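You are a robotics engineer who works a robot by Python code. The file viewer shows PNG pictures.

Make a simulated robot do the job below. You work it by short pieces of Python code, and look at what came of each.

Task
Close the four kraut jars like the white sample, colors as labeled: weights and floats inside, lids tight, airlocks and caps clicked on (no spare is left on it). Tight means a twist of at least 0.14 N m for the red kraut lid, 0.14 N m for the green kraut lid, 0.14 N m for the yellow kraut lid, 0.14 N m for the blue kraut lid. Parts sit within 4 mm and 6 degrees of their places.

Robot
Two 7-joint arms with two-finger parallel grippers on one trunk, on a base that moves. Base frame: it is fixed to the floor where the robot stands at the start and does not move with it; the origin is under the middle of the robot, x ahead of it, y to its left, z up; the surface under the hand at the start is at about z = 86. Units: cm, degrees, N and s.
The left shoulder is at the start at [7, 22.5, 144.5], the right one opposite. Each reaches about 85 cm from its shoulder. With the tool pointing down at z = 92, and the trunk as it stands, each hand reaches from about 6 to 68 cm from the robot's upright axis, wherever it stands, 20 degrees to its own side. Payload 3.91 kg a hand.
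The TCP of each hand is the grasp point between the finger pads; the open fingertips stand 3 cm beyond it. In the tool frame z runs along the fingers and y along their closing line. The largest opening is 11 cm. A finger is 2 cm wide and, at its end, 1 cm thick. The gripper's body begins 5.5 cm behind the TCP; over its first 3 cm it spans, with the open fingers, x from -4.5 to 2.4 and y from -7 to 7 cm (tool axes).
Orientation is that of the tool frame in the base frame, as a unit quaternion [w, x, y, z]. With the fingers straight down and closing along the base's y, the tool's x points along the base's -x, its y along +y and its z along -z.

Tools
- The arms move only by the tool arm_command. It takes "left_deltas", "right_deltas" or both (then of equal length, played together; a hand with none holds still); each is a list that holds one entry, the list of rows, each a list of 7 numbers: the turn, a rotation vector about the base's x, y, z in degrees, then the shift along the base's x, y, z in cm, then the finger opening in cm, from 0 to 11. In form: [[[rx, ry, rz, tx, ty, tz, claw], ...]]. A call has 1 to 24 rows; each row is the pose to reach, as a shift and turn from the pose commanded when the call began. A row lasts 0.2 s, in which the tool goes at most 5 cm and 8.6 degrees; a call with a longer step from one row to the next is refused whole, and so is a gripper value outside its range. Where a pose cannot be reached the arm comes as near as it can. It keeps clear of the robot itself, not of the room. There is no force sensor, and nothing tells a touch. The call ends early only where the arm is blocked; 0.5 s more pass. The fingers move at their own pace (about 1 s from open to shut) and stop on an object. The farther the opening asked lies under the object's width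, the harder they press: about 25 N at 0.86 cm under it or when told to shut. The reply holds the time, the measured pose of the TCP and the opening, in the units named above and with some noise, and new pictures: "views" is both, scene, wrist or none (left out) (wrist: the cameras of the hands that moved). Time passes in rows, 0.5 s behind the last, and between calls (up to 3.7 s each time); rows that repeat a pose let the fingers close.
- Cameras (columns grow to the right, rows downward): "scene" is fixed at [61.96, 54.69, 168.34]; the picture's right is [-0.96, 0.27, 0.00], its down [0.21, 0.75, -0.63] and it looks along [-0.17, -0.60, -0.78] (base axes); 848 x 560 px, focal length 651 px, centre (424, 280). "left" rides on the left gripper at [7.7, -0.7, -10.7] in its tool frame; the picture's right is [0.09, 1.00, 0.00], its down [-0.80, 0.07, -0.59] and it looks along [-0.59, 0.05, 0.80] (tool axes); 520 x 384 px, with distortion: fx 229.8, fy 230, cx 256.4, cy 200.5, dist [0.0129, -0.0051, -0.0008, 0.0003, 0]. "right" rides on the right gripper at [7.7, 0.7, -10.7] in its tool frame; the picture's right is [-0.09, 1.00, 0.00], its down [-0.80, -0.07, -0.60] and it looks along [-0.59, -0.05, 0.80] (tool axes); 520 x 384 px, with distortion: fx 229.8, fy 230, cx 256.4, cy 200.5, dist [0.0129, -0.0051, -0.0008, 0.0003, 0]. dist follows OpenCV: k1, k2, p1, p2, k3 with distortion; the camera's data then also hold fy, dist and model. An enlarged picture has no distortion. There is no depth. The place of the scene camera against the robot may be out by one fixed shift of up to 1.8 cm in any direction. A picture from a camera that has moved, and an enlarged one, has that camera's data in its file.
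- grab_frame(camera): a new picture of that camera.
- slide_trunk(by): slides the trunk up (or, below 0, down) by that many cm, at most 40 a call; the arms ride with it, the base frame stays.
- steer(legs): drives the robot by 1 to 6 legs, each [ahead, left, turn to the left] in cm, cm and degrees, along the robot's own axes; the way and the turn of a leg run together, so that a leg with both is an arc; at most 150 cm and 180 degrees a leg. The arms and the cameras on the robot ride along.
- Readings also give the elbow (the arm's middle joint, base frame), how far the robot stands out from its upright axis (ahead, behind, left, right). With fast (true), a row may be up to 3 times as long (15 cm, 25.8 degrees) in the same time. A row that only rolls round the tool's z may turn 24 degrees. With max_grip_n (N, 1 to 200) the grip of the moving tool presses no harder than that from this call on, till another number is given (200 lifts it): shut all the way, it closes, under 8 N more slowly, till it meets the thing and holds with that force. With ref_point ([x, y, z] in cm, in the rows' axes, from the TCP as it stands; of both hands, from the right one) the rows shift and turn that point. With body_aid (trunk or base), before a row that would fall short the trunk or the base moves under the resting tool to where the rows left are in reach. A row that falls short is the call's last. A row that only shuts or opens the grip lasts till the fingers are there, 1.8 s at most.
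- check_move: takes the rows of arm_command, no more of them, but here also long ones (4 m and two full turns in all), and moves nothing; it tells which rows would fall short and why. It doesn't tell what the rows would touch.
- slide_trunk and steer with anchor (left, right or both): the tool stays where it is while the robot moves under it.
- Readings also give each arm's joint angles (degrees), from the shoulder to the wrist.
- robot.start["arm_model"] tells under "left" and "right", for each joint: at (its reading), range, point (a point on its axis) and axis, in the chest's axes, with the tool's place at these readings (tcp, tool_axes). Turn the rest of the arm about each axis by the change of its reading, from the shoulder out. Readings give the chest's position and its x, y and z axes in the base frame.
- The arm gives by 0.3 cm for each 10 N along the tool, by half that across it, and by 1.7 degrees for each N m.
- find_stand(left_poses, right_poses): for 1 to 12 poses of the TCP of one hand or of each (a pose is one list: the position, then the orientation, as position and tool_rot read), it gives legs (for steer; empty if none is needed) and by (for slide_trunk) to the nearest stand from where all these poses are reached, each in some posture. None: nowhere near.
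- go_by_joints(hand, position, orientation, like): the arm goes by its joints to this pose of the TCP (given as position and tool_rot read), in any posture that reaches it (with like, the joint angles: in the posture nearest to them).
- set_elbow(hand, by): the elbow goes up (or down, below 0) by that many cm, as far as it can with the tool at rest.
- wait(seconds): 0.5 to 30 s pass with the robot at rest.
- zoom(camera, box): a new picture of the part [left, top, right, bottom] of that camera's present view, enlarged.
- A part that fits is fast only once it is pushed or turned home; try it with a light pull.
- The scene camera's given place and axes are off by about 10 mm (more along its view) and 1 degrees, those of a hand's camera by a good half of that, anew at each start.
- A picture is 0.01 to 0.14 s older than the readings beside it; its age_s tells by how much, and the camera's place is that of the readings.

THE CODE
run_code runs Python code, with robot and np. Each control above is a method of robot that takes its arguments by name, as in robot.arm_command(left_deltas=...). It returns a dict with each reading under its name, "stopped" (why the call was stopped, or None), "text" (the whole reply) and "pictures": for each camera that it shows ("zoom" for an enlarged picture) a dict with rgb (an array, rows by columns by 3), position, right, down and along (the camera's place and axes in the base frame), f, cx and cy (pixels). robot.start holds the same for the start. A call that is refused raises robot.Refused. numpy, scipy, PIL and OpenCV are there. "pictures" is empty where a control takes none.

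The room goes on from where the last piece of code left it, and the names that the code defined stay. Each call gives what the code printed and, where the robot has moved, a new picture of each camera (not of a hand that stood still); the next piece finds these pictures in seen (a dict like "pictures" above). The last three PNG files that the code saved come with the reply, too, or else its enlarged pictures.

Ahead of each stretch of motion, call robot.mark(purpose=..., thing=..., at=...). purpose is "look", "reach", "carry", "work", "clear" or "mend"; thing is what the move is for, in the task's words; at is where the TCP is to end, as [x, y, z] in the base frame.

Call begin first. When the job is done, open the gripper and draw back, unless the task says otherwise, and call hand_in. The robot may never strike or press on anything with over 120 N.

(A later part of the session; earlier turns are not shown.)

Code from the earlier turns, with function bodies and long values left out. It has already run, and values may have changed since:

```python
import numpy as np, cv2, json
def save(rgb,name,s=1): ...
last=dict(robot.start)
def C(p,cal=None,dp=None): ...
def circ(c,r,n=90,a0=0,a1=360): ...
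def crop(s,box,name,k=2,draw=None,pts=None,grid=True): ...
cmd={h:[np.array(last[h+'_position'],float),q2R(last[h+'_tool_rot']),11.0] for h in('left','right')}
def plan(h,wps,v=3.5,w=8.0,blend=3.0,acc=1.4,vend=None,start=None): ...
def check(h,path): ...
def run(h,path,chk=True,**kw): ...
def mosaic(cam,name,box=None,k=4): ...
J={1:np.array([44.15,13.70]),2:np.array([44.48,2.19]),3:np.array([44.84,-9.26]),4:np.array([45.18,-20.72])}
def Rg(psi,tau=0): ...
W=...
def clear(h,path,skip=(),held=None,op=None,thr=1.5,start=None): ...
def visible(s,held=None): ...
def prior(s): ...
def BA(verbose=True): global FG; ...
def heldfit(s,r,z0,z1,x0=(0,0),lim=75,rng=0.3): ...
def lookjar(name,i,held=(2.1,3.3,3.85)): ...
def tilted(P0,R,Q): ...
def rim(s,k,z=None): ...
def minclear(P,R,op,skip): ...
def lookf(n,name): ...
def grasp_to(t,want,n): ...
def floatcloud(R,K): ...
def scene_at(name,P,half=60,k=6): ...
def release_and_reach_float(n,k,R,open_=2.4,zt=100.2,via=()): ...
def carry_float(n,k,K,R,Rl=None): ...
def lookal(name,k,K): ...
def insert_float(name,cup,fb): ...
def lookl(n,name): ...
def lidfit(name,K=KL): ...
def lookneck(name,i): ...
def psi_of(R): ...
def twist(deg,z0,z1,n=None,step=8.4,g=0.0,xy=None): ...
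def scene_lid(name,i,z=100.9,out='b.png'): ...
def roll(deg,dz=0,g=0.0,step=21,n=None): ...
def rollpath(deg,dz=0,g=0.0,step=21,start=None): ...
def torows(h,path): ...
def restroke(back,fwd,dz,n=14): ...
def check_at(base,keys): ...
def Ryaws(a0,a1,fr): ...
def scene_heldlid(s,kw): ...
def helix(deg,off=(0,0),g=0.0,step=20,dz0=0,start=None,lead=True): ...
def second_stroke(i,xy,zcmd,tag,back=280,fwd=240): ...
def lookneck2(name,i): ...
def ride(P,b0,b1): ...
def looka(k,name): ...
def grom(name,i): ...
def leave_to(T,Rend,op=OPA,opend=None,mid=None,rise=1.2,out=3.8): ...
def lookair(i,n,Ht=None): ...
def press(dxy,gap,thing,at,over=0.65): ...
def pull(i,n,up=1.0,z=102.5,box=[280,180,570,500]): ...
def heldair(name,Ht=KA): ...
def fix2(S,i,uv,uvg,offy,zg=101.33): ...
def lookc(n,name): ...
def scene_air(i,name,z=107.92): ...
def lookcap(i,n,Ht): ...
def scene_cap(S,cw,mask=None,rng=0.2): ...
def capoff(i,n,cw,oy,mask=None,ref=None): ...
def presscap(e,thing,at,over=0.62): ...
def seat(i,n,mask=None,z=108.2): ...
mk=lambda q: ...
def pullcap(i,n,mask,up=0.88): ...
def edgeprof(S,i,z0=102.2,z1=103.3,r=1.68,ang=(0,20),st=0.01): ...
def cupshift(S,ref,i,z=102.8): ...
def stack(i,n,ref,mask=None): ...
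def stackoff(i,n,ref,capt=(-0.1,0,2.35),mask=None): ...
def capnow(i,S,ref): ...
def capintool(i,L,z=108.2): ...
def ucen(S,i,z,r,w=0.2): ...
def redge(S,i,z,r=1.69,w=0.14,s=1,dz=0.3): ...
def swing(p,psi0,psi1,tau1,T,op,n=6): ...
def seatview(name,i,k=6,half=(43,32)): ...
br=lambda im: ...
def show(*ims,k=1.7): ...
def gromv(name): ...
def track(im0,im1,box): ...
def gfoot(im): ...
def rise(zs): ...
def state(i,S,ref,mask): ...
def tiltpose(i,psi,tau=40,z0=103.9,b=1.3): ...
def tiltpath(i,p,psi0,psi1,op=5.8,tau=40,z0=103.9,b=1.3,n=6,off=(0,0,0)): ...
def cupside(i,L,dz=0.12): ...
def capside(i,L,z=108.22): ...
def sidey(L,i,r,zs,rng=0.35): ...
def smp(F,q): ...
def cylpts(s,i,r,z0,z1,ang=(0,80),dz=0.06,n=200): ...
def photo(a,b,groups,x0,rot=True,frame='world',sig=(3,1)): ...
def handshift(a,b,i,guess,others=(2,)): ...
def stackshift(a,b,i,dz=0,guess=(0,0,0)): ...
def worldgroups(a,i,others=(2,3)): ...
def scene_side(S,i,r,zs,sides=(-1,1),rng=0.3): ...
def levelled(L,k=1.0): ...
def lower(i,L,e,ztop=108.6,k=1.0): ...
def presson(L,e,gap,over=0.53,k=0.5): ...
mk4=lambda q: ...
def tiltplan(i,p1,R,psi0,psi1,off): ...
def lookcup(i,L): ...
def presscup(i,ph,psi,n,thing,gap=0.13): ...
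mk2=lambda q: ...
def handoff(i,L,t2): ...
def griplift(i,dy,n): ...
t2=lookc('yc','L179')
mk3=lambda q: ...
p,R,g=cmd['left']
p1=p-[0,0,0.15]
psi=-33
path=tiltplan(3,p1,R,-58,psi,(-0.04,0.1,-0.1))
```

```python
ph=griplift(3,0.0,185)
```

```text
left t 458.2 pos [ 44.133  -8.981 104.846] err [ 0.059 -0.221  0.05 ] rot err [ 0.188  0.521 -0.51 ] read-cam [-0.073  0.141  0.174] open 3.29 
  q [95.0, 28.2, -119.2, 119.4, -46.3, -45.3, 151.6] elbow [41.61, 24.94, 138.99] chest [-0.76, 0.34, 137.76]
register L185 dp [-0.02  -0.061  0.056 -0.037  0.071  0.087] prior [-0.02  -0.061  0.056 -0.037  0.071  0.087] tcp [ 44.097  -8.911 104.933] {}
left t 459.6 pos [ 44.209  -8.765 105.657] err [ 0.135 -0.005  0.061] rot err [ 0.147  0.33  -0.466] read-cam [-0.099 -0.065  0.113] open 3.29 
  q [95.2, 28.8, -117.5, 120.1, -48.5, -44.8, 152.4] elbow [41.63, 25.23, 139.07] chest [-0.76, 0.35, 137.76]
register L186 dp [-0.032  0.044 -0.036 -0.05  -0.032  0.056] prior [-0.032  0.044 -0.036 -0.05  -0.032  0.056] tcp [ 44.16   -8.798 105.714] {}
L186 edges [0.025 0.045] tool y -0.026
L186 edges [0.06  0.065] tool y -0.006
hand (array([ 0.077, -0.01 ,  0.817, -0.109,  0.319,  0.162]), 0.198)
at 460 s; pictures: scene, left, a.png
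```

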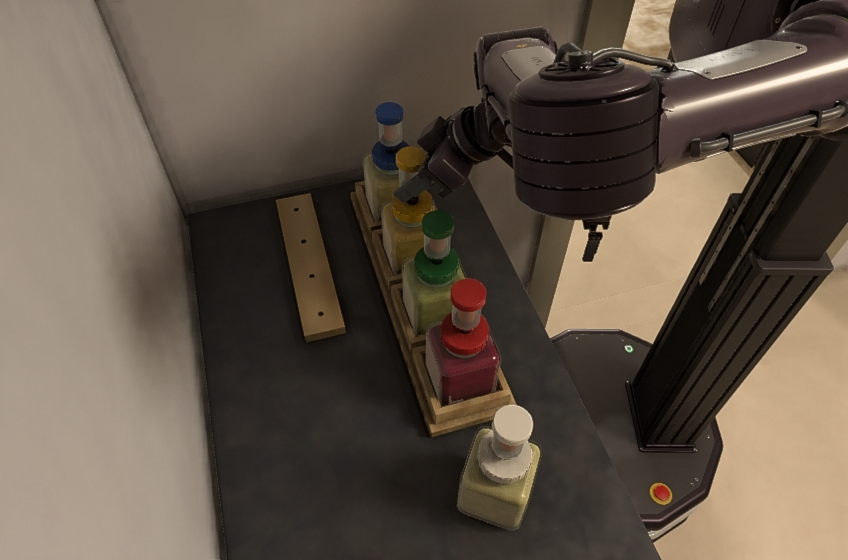

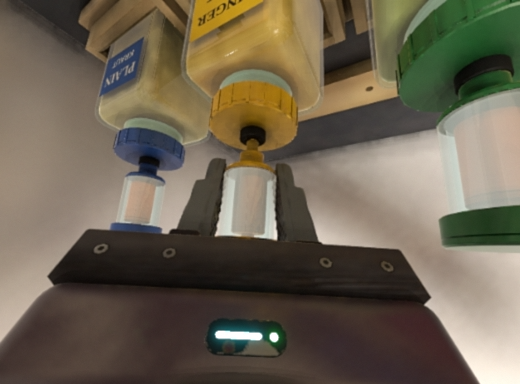

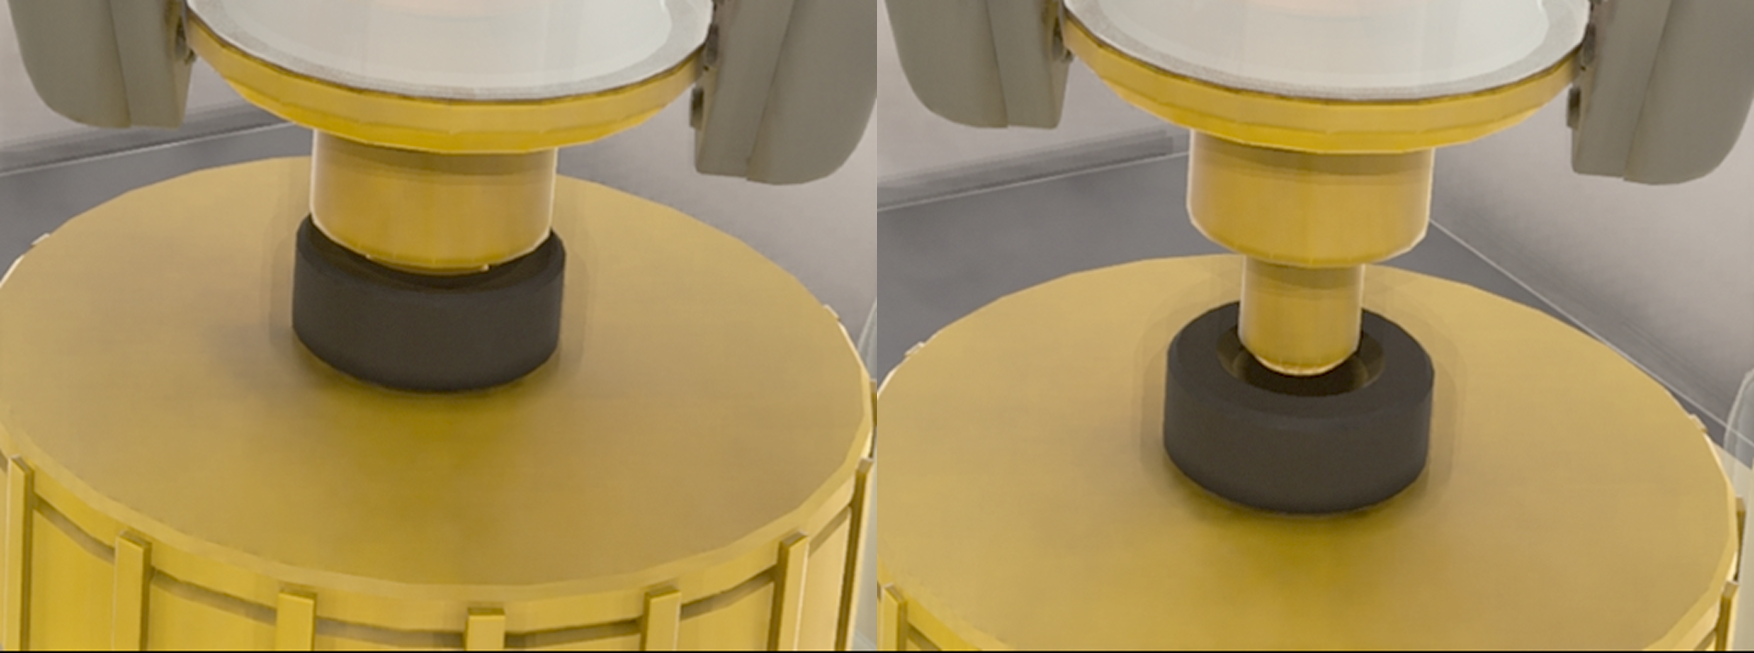

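```python
g3=presscup(3,ph+[-0.04,0.025,0],-33,185,"yellow airlock",gap=0.15)
```

```text
left t 461.1 pos [ 44.126  -8.839 104.818] err [ 0.092 -0.104  0.203] rot err [ 0.237  0.323 -0.411] read-cam [0.094 0.069 0.082] open 3.29 
  q [93.8, 28.7, -118.2, 119.3, -46.6, -45.9, 150.6] elbow [41.64, 25.0, 138.79] chest [-0.78, 0.35, 137.74]
hand (array([-0.027, -0.017, -0.131,  0.065, -0.159, -0.018]), 0.081)
left t 462.6 pos [ 44.116  -8.813 104.756] err [ 0.14  -0.117 -0.16 ] rot err [ 0.194  0.413 -0.368] read-cam [0.104 0.053 0.154] open 3.36 
  q [93.8, 28.8, -118.1, 119.3, -46.8, -45.8, 150.7] elbow [41.47, 25.21, 138.45] chest [-0.74, 0.33, 137.75]
hand (array([-0.024, -0.013, -0.125,  0.152, -0.047,  0.023]), 0.054) cmd [-0.059  0.038  0.12 ]
at 463 s; pictures: scene, left, a.png
```

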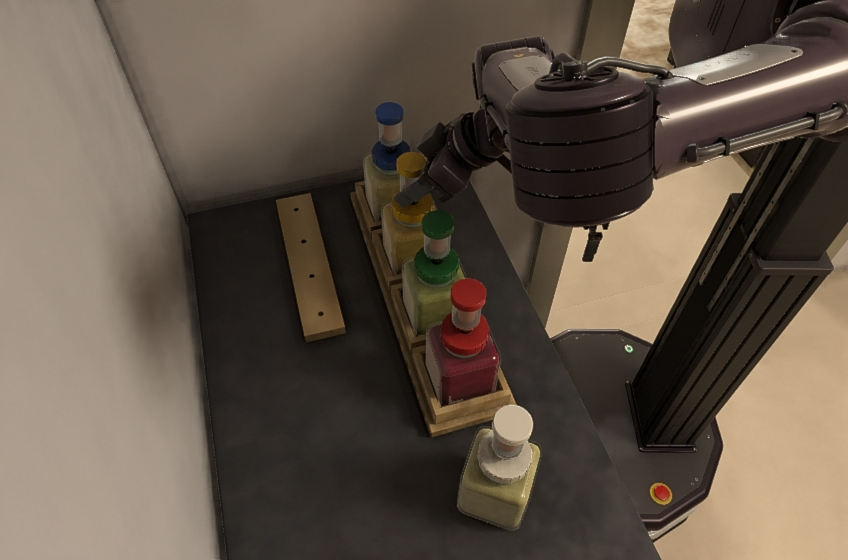

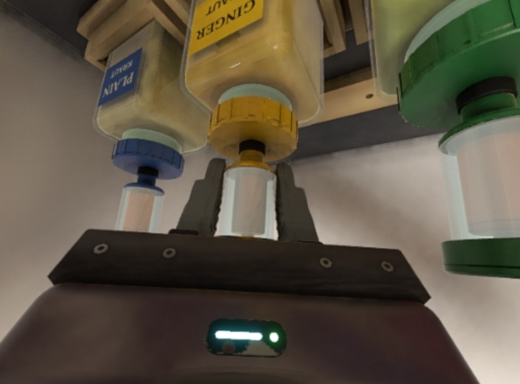

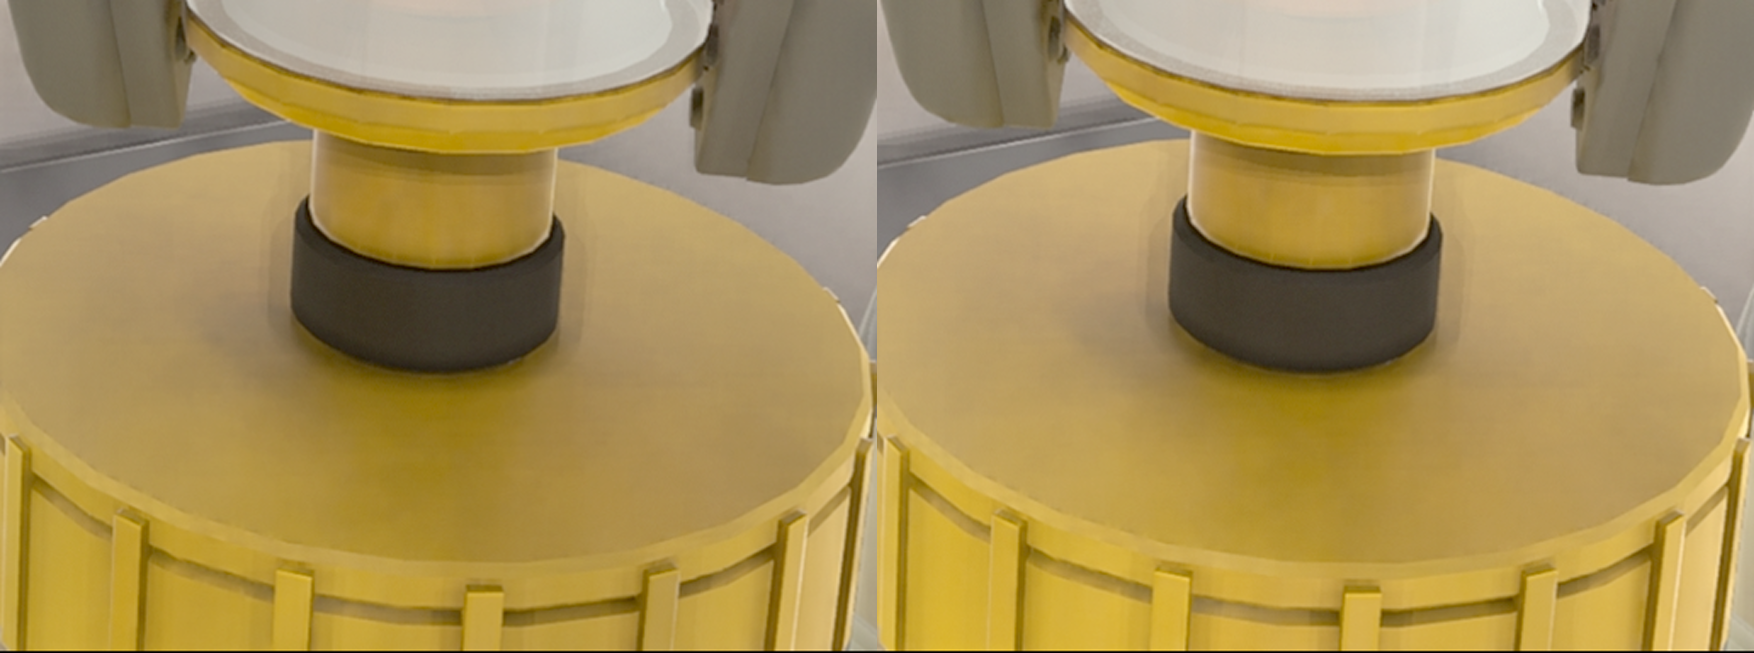

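```python
p,R,g=cmd['left'];p=p.copy();u=np.array([-np.cos(np.radians(-33)),-np.sin(np.radians(-33)),0])
robot.mark(purpose="clear",thing="yellow airlock",at=[float(v) for v in p])
run('left',[(p,R,6.4)],chk=False,max_grip_n=200);assert last['left_opening']>6.1
mosaic('left','L189');print('hand',handshift('L185','L189',3,[0,0,0.1],others=()));g4=gromv('L189g').copy();show(g3,g4)
for E,RE in(([30,-5,111],Rg(-30,30)),([29,-8,112],Rg(-30,30)),([30,-8,114],Rg(-33,25)),([28,-10,110],Rg(-25,30))):
    path=plan('left',[(p+5.5*u+[0,0,1.5],Rg(-33,38),6.4),(np.array(E,float),RE,8.0)])
    print(E,check('left',path)[:200]);clear('left',path[-1:],thr=14,start=path[-1]);clear('left',path,thr=2.5)
```

```text
left t 463.6 pos [ 44.009  -8.804 104.978] err [ 0.034 -0.107  0.062] rot err [ 0.05   0.02  -0.536] read-cam [-0.049  0.014  0.122] open 6.33 
  q [93.9, 28.8, -117.9, 119.7, -47.2, -46.3, 151.1] elbow [41.64, 25.43, 138.85] chest [-0.75, 0.34, 137.77]
hand (array([-0.129,  0.017,  0.129, -0.102, -0.415, -0.018]), 0.082)
[30, -5, 111] left hand would fall short: row 5, 6, 7 (row 5: joint 5, 7 at its end (1 is at the shoulder); short by 3.3 cm and 3.0 degrees; the last pose is in reach with the trunk moved by 5.0 cm; with body_aid t
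clearance 1 rows {'cap2': (8.65, 'tip', 0), 'air2': (9.05, 'tip', 0), 'cap3': (10.57, 'tip', 0), 'air3': (10.96, 'tip', 0), 'neck2': (11.15, 'tip', 0), 'jar2': (12.13, 'tip', 0), 'grom2': (12.38, 'tip', 0), 'neck3': (12.54, 'tip', 0), 'jar3': (12.93, 'tip', 0), 'grom3': (13.95, 'tip', 0)}
clearance 7 rows {'neck3': (1.33, 'tip', 0), 'air3': (1.45, 'fing', 0), 'cap3': (1.48, 'fing', 0), 'cap2': (2.01, 'rail', 0), 'air2': (2.4, 'rail', 0), 'grom3': (2.41, 'tip', 0)}
[29, -8, 112] left hand would fall short: row 4, 5, 6, 7 (row 4: joint 5, 7 at its end (1 is at the shoulder); short by 1.3 cm and 1.0 degrees; another posture of the arm reaches the last pose; with body_aid the ro
clearance 1 rows {'cap3': (10.15, 'tip', 0), 'air3': (10.58, 'tip', 0), 'cap2': (11.01, 'tip', 0), 'air2': (11.44, 'tip', 0), 'neck3': (12.84, 'tip', 0), 'neck2': (13.46, 'tip', 0), 'jar3': (13.68, 'tip', 0), 'jar2': (13.87, 'tip', 0)}
clearance 7 rows {'neck3': (1.35, 'tip', 0), 'air3': (1.45, 'fing', 0), 'cap3': (1.5, 'fing', 0), 'cap2': (2.02, 'rail', 0), 'air2': (2.4, 'rail', 0), 'grom3': (2.43, 'tip', 0)}
[30, -8, 114] left hand would fall short: row 4, 5, 6, 7 (row 4: joint 5, 7 at its end (1 is at the shoulder); short by 1.0 cm and 1.0 degrees; another posture of the arm reaches the last pose; with body_aid the ro
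clearance 1 rows {'cap3': (9.63, 'tip', 0), 'air3': (10.14, 'tip', 0), 'cap2': (10.68, 'tip', 0), 'air2': (11.17, 'tip', 0), 'neck3': (13.57, 'tip', 0)}
clearance 7 rows {'neck3': (1.35, 'tip', 0), 'air3': (1.45, 'tip', 0), 'cap3': (1.51, 'fing', 0), 'cap2': (2.02, 'rail', 0), 'air2': (2.4, 'rail', 0), 'grom3': (2.43, 'tip', 0)}
[28, -10, 110] left hand would fall short: row 4, 5, 6, 7 (row 4: joint 5, 7 at its end (1 is at the shoulder); short by 2.1 cm and 2.0 degrees; another posture of the arm reaches the last pose; with body_aid the ro
clearance 1 rows {'cap3': (10.8, 'tip', 0), 'air3': (11.17, 'tip', 0), 'neck3': (12.12, 'tip', 0), 'jar3': (12.8, 'tip', 0), 'cap2': (12.89, 'tip', 0), 'air2': (13.26, 'tip', 0), 'grom3': (13.64, 'tip', 0), 'jar2': (13.71, 'tip', 0), 'neck2': (13.87, 'tip', 0)}
clearance 7 rows {'neck3': (1.36, 'tip', 0), 'air3': (1.45, 'tip', 0), 'cap3': (1.51, 'fing', 0), 'cap2': (2.02, 'rail', 0), 'air2': (2.4, 'rail', 0), 'grom3': (2.43, 'tip', 0)}
at 464 s; pictures: scene, left, a.png
```

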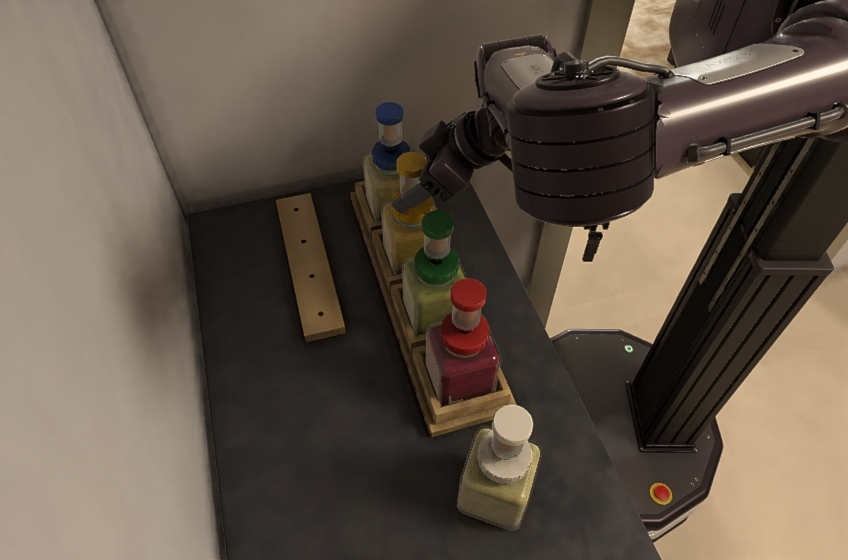

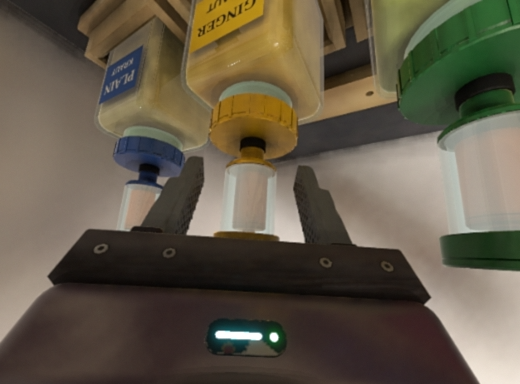

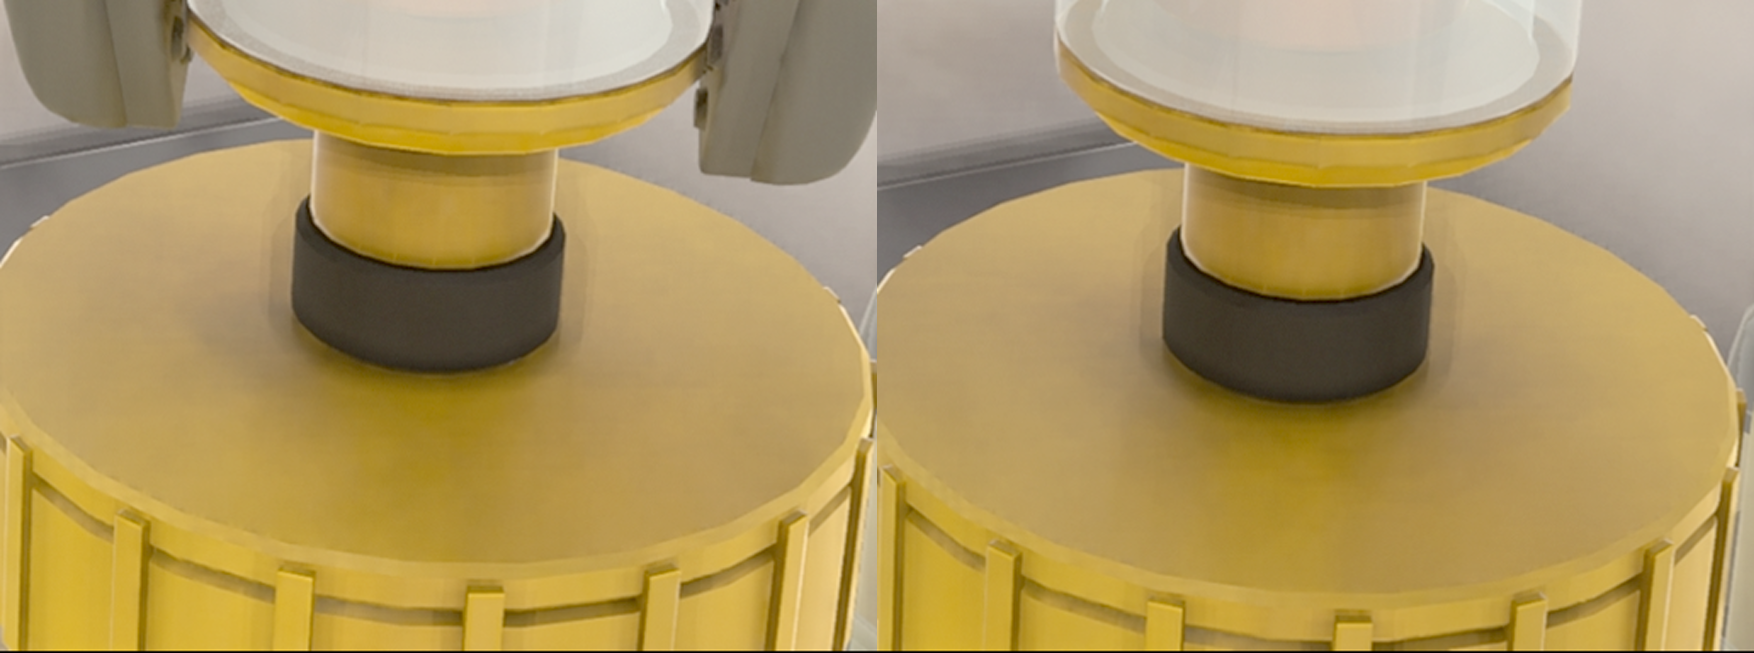

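```python
cands=[]
for E,RE in(([31,-6,114],Rg(-50,10)),([30,-7,113],Rg(-55,15)),([31,-7,116],Rg(-50,5)),([30,-6,112],Rg(-45,8))):
    path=plan('left',[(p+5.0*u+[0,0,2.0],Rg(-35,32),6.4),(np.array(E,float),RE,8.0)])
    tx=check('left',path);print(E,tx[:200]);clear('left',path[-1:],thr=12,start=path[-1]);clear('left',path,thr=2.5)
    cands.append((tx,path))
```

```text
[31, -6, 114] every row is in reach
clearance 1 rows {'cap3': (8.86, 'tip', 0), 'cap2': (8.97, 'tip', 0), 'air3': (9.35, 'tip', 0), 'air2': (9.47, 'tip', 0)}
clearance 7 rows {'neck3': (1.39, 'tip', 0), 'air3': (1.46, 'fing', 0), 'cap3': (1.47, 'fing', 0), 'cap2': (2.0, 'rail', 0), 'air2': (2.37, 'rail', 0), 'grom3': (2.45, 'tip', 0)}
[30, -7, 113] every row is in reach
clearance 1 rows {'cap3': (8.54, 'tip', 0), 'air3': (9.01, 'tip', 0), 'cap2': (10.15, 'fing', 0), 'air2': (10.6, 'tip', 0)}
clearance 7 rows {'neck3': (1.39, 'tip', 0), 'air3': (1.46, 'fing', 0), 'cap3': (1.47, 'fing', 0), 'cap2': (2.0, 'rail', 0), 'air2': (2.37, 'rail', 0), 'grom3': (2.44, 'tip', 0)}
[31, -7, 116] every row is in reach
clearance 1 rows {'cap3': (9.39, 'tip', 0), 'air3': (9.94, 'tip', 0), 'cap2': (10.26, 'tip', 0), 'air2': (10.8, 'tip', 0)}
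clearance 7 rows {'neck3': (1.42, 'tip', 0), 'air3': (1.46, 'tip', 0), 'cap3': (1.49, 'fing', 0), 'cap2': (2.0, 'rail', 0), 'air2': (2.37, 'rail', 0), 'grom3': (2.47, 'tip', 0)}
[30, -6, 112] every row is in reach
clearance 1 rows {'cap2': (9.28, 'fing', 0), 'air2': (9.77, 'fing', 0), 'cap3': (9.78, 'tip', 0), 'air3': (10.19, 'tip', 0), 'neck2': (11.84, 'tip', 0)}
clearance 7 rows {'neck3': (1.39, 'tip', 0), 'air3': (1.46, 'fing', 0), 'cap3': (1.46, 'fing', 0), 'cap2': (2.0, 'rail', 0), 'air2': (2.37, 'rail', 0), 'grom3': (2.44, 'tip', 0)}
at 464 s; pictures: scene
```

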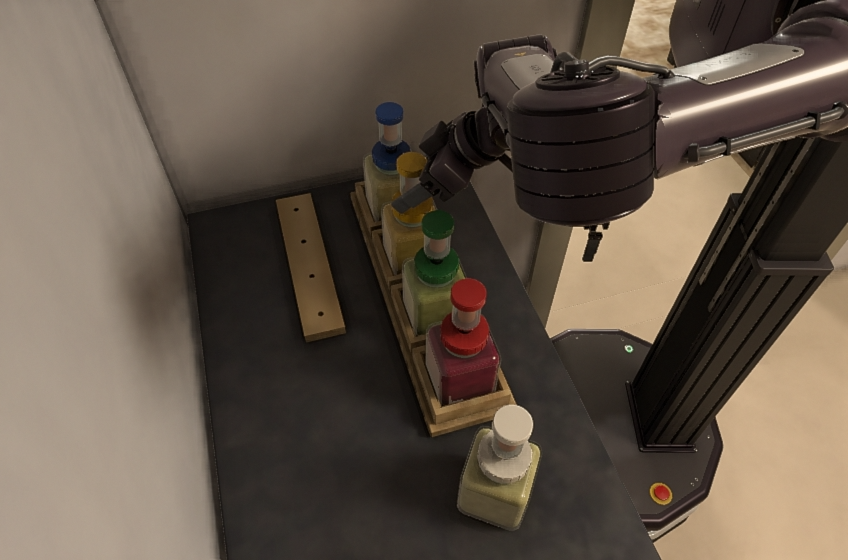

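```python
E=np.array([29.5,-7,117.0])
path=plan('left',[(p+5.0*u+[0,0,2.0],Rg(-35,32),6.4),(E,Rg(-50,4),8.0)])
if 'every row' not in check('left',path): path=cands[2][1]
clear('left',path,thr=2.5)
robot.mark(purpose="clear",thing="kraut jars",at=[float(v) for v in path[-1][0]])
run('left',path)
for i in(1,2,3,4): state(i,'F%d'%i,'REF%d'%i,None)
scene_at('F0',[44.4,29.57,105.6])
save(np.hstack([crop('F%d'%i,[300,130,550,540],None,1.45,[]) for i in(0,1,2,3,4)]),'b.png')
mosaic('scene','FALL',[250,80,600,545],3);save(C('FALL')['rgb'],'a.png')
```

```text
clearance 8 rows {'neck3': (1.39, 'tip', 0), 'air3': (1.46, 'fing', 0), 'cap3': (1.46, 'fing', 0), 'cap2': (1.99, 'rail', 0), 'air2': (2.37, 'rail', 0), 'grom3': (2.44, 'tip', 0)}
left t 466.1 pos [ 29.383  -7.09  117.178] err [-0.117 -0.09   0.178] rot err [ 0.002  0.635 -0.527] read-cam [ 0.017 -0.02   0.082] open 8.24 
  q [116.1, 18.5, -99.8, 128.0, -72.0, 15.2, 165.6] elbow [39.28, 20.39, 150.39] chest [-0.79, 0.32, 137.81]
---  F1 foot-grommet [ 1.78 -0.01] grommet [-1.23  0.07] cap [ 44.209  13.735 108.239] cmd [ 29.5  -7.  117. ]
---  F2 foot-grommet [0.79 0.14] grommet [-0.58 -0.16] cap [ 44.503   2.211 108.217] cmd [ 29.5  -7.  117. ]
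---  F3 foot-grommet [0.27 0.01] grommet [-0.29 -0.03] cap [ 44.83   -9.315 108.234] cmd [ 29.5  -7.  117. ]
---  F4 foot-grommet [-0.02  0.  ] grommet [-0.04 -0.12] cap [ 45.162 -20.831 108.213] cmd [ 29.5  -7.  117. ]
at 466 s; pictures: scene, left, b.png, a.png
```

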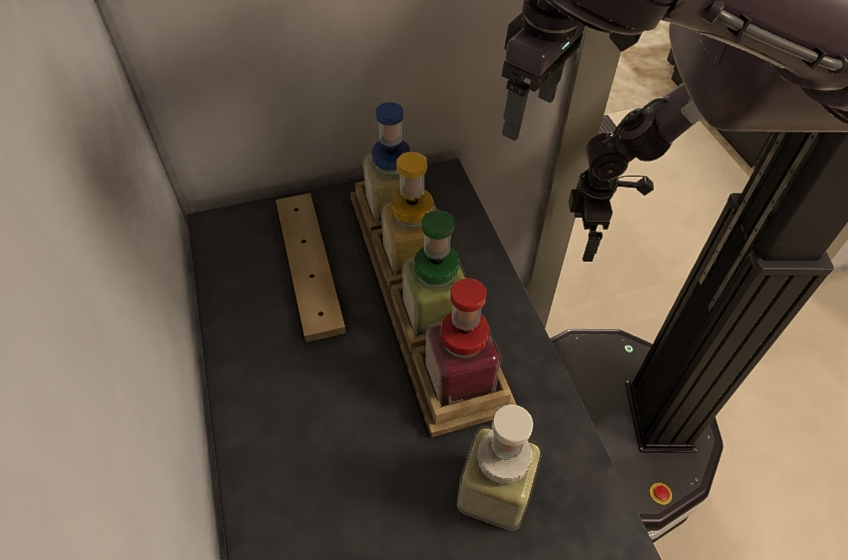

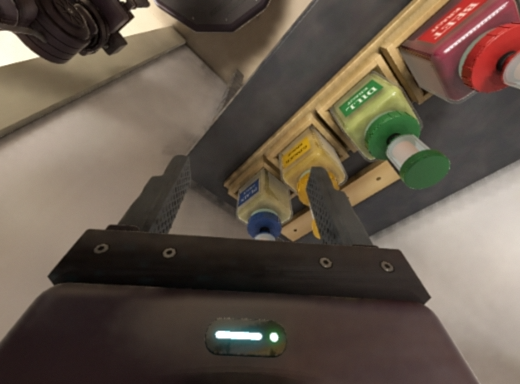

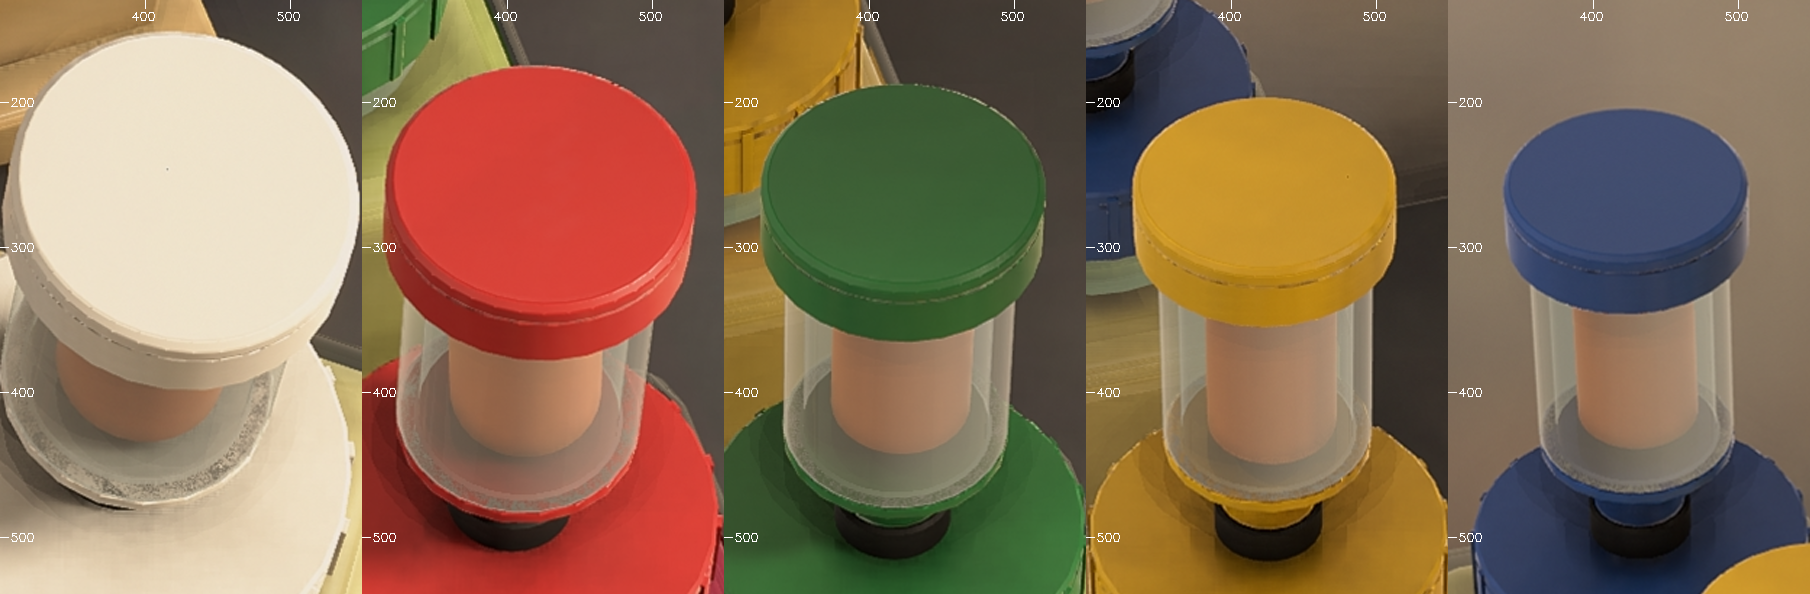

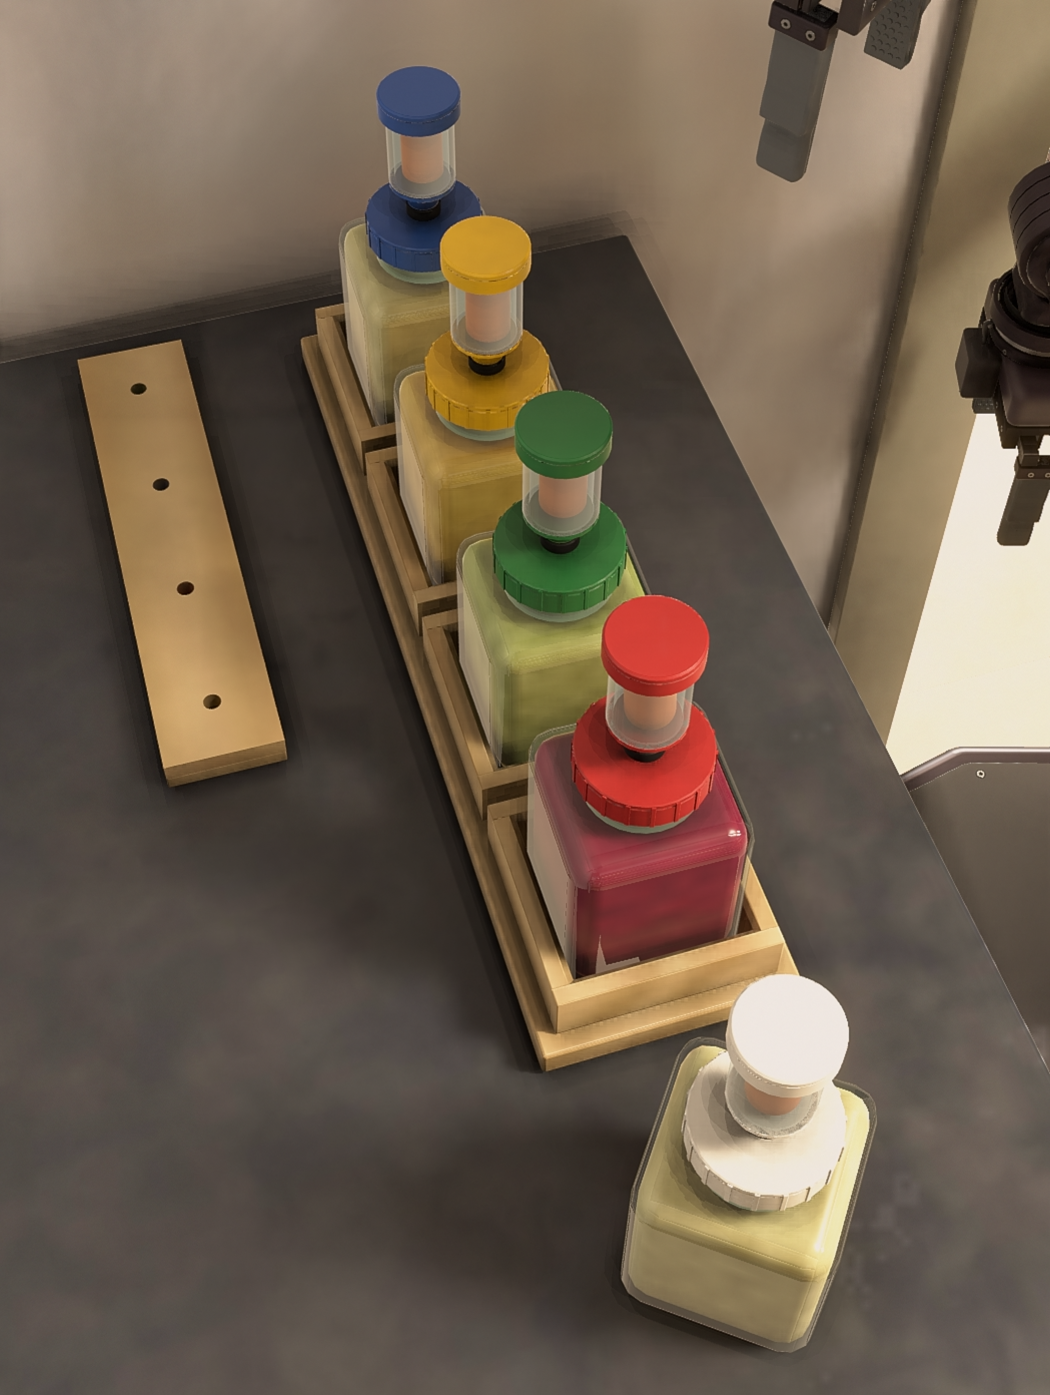

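Request:
hand_in()

```text
Handed in.
```

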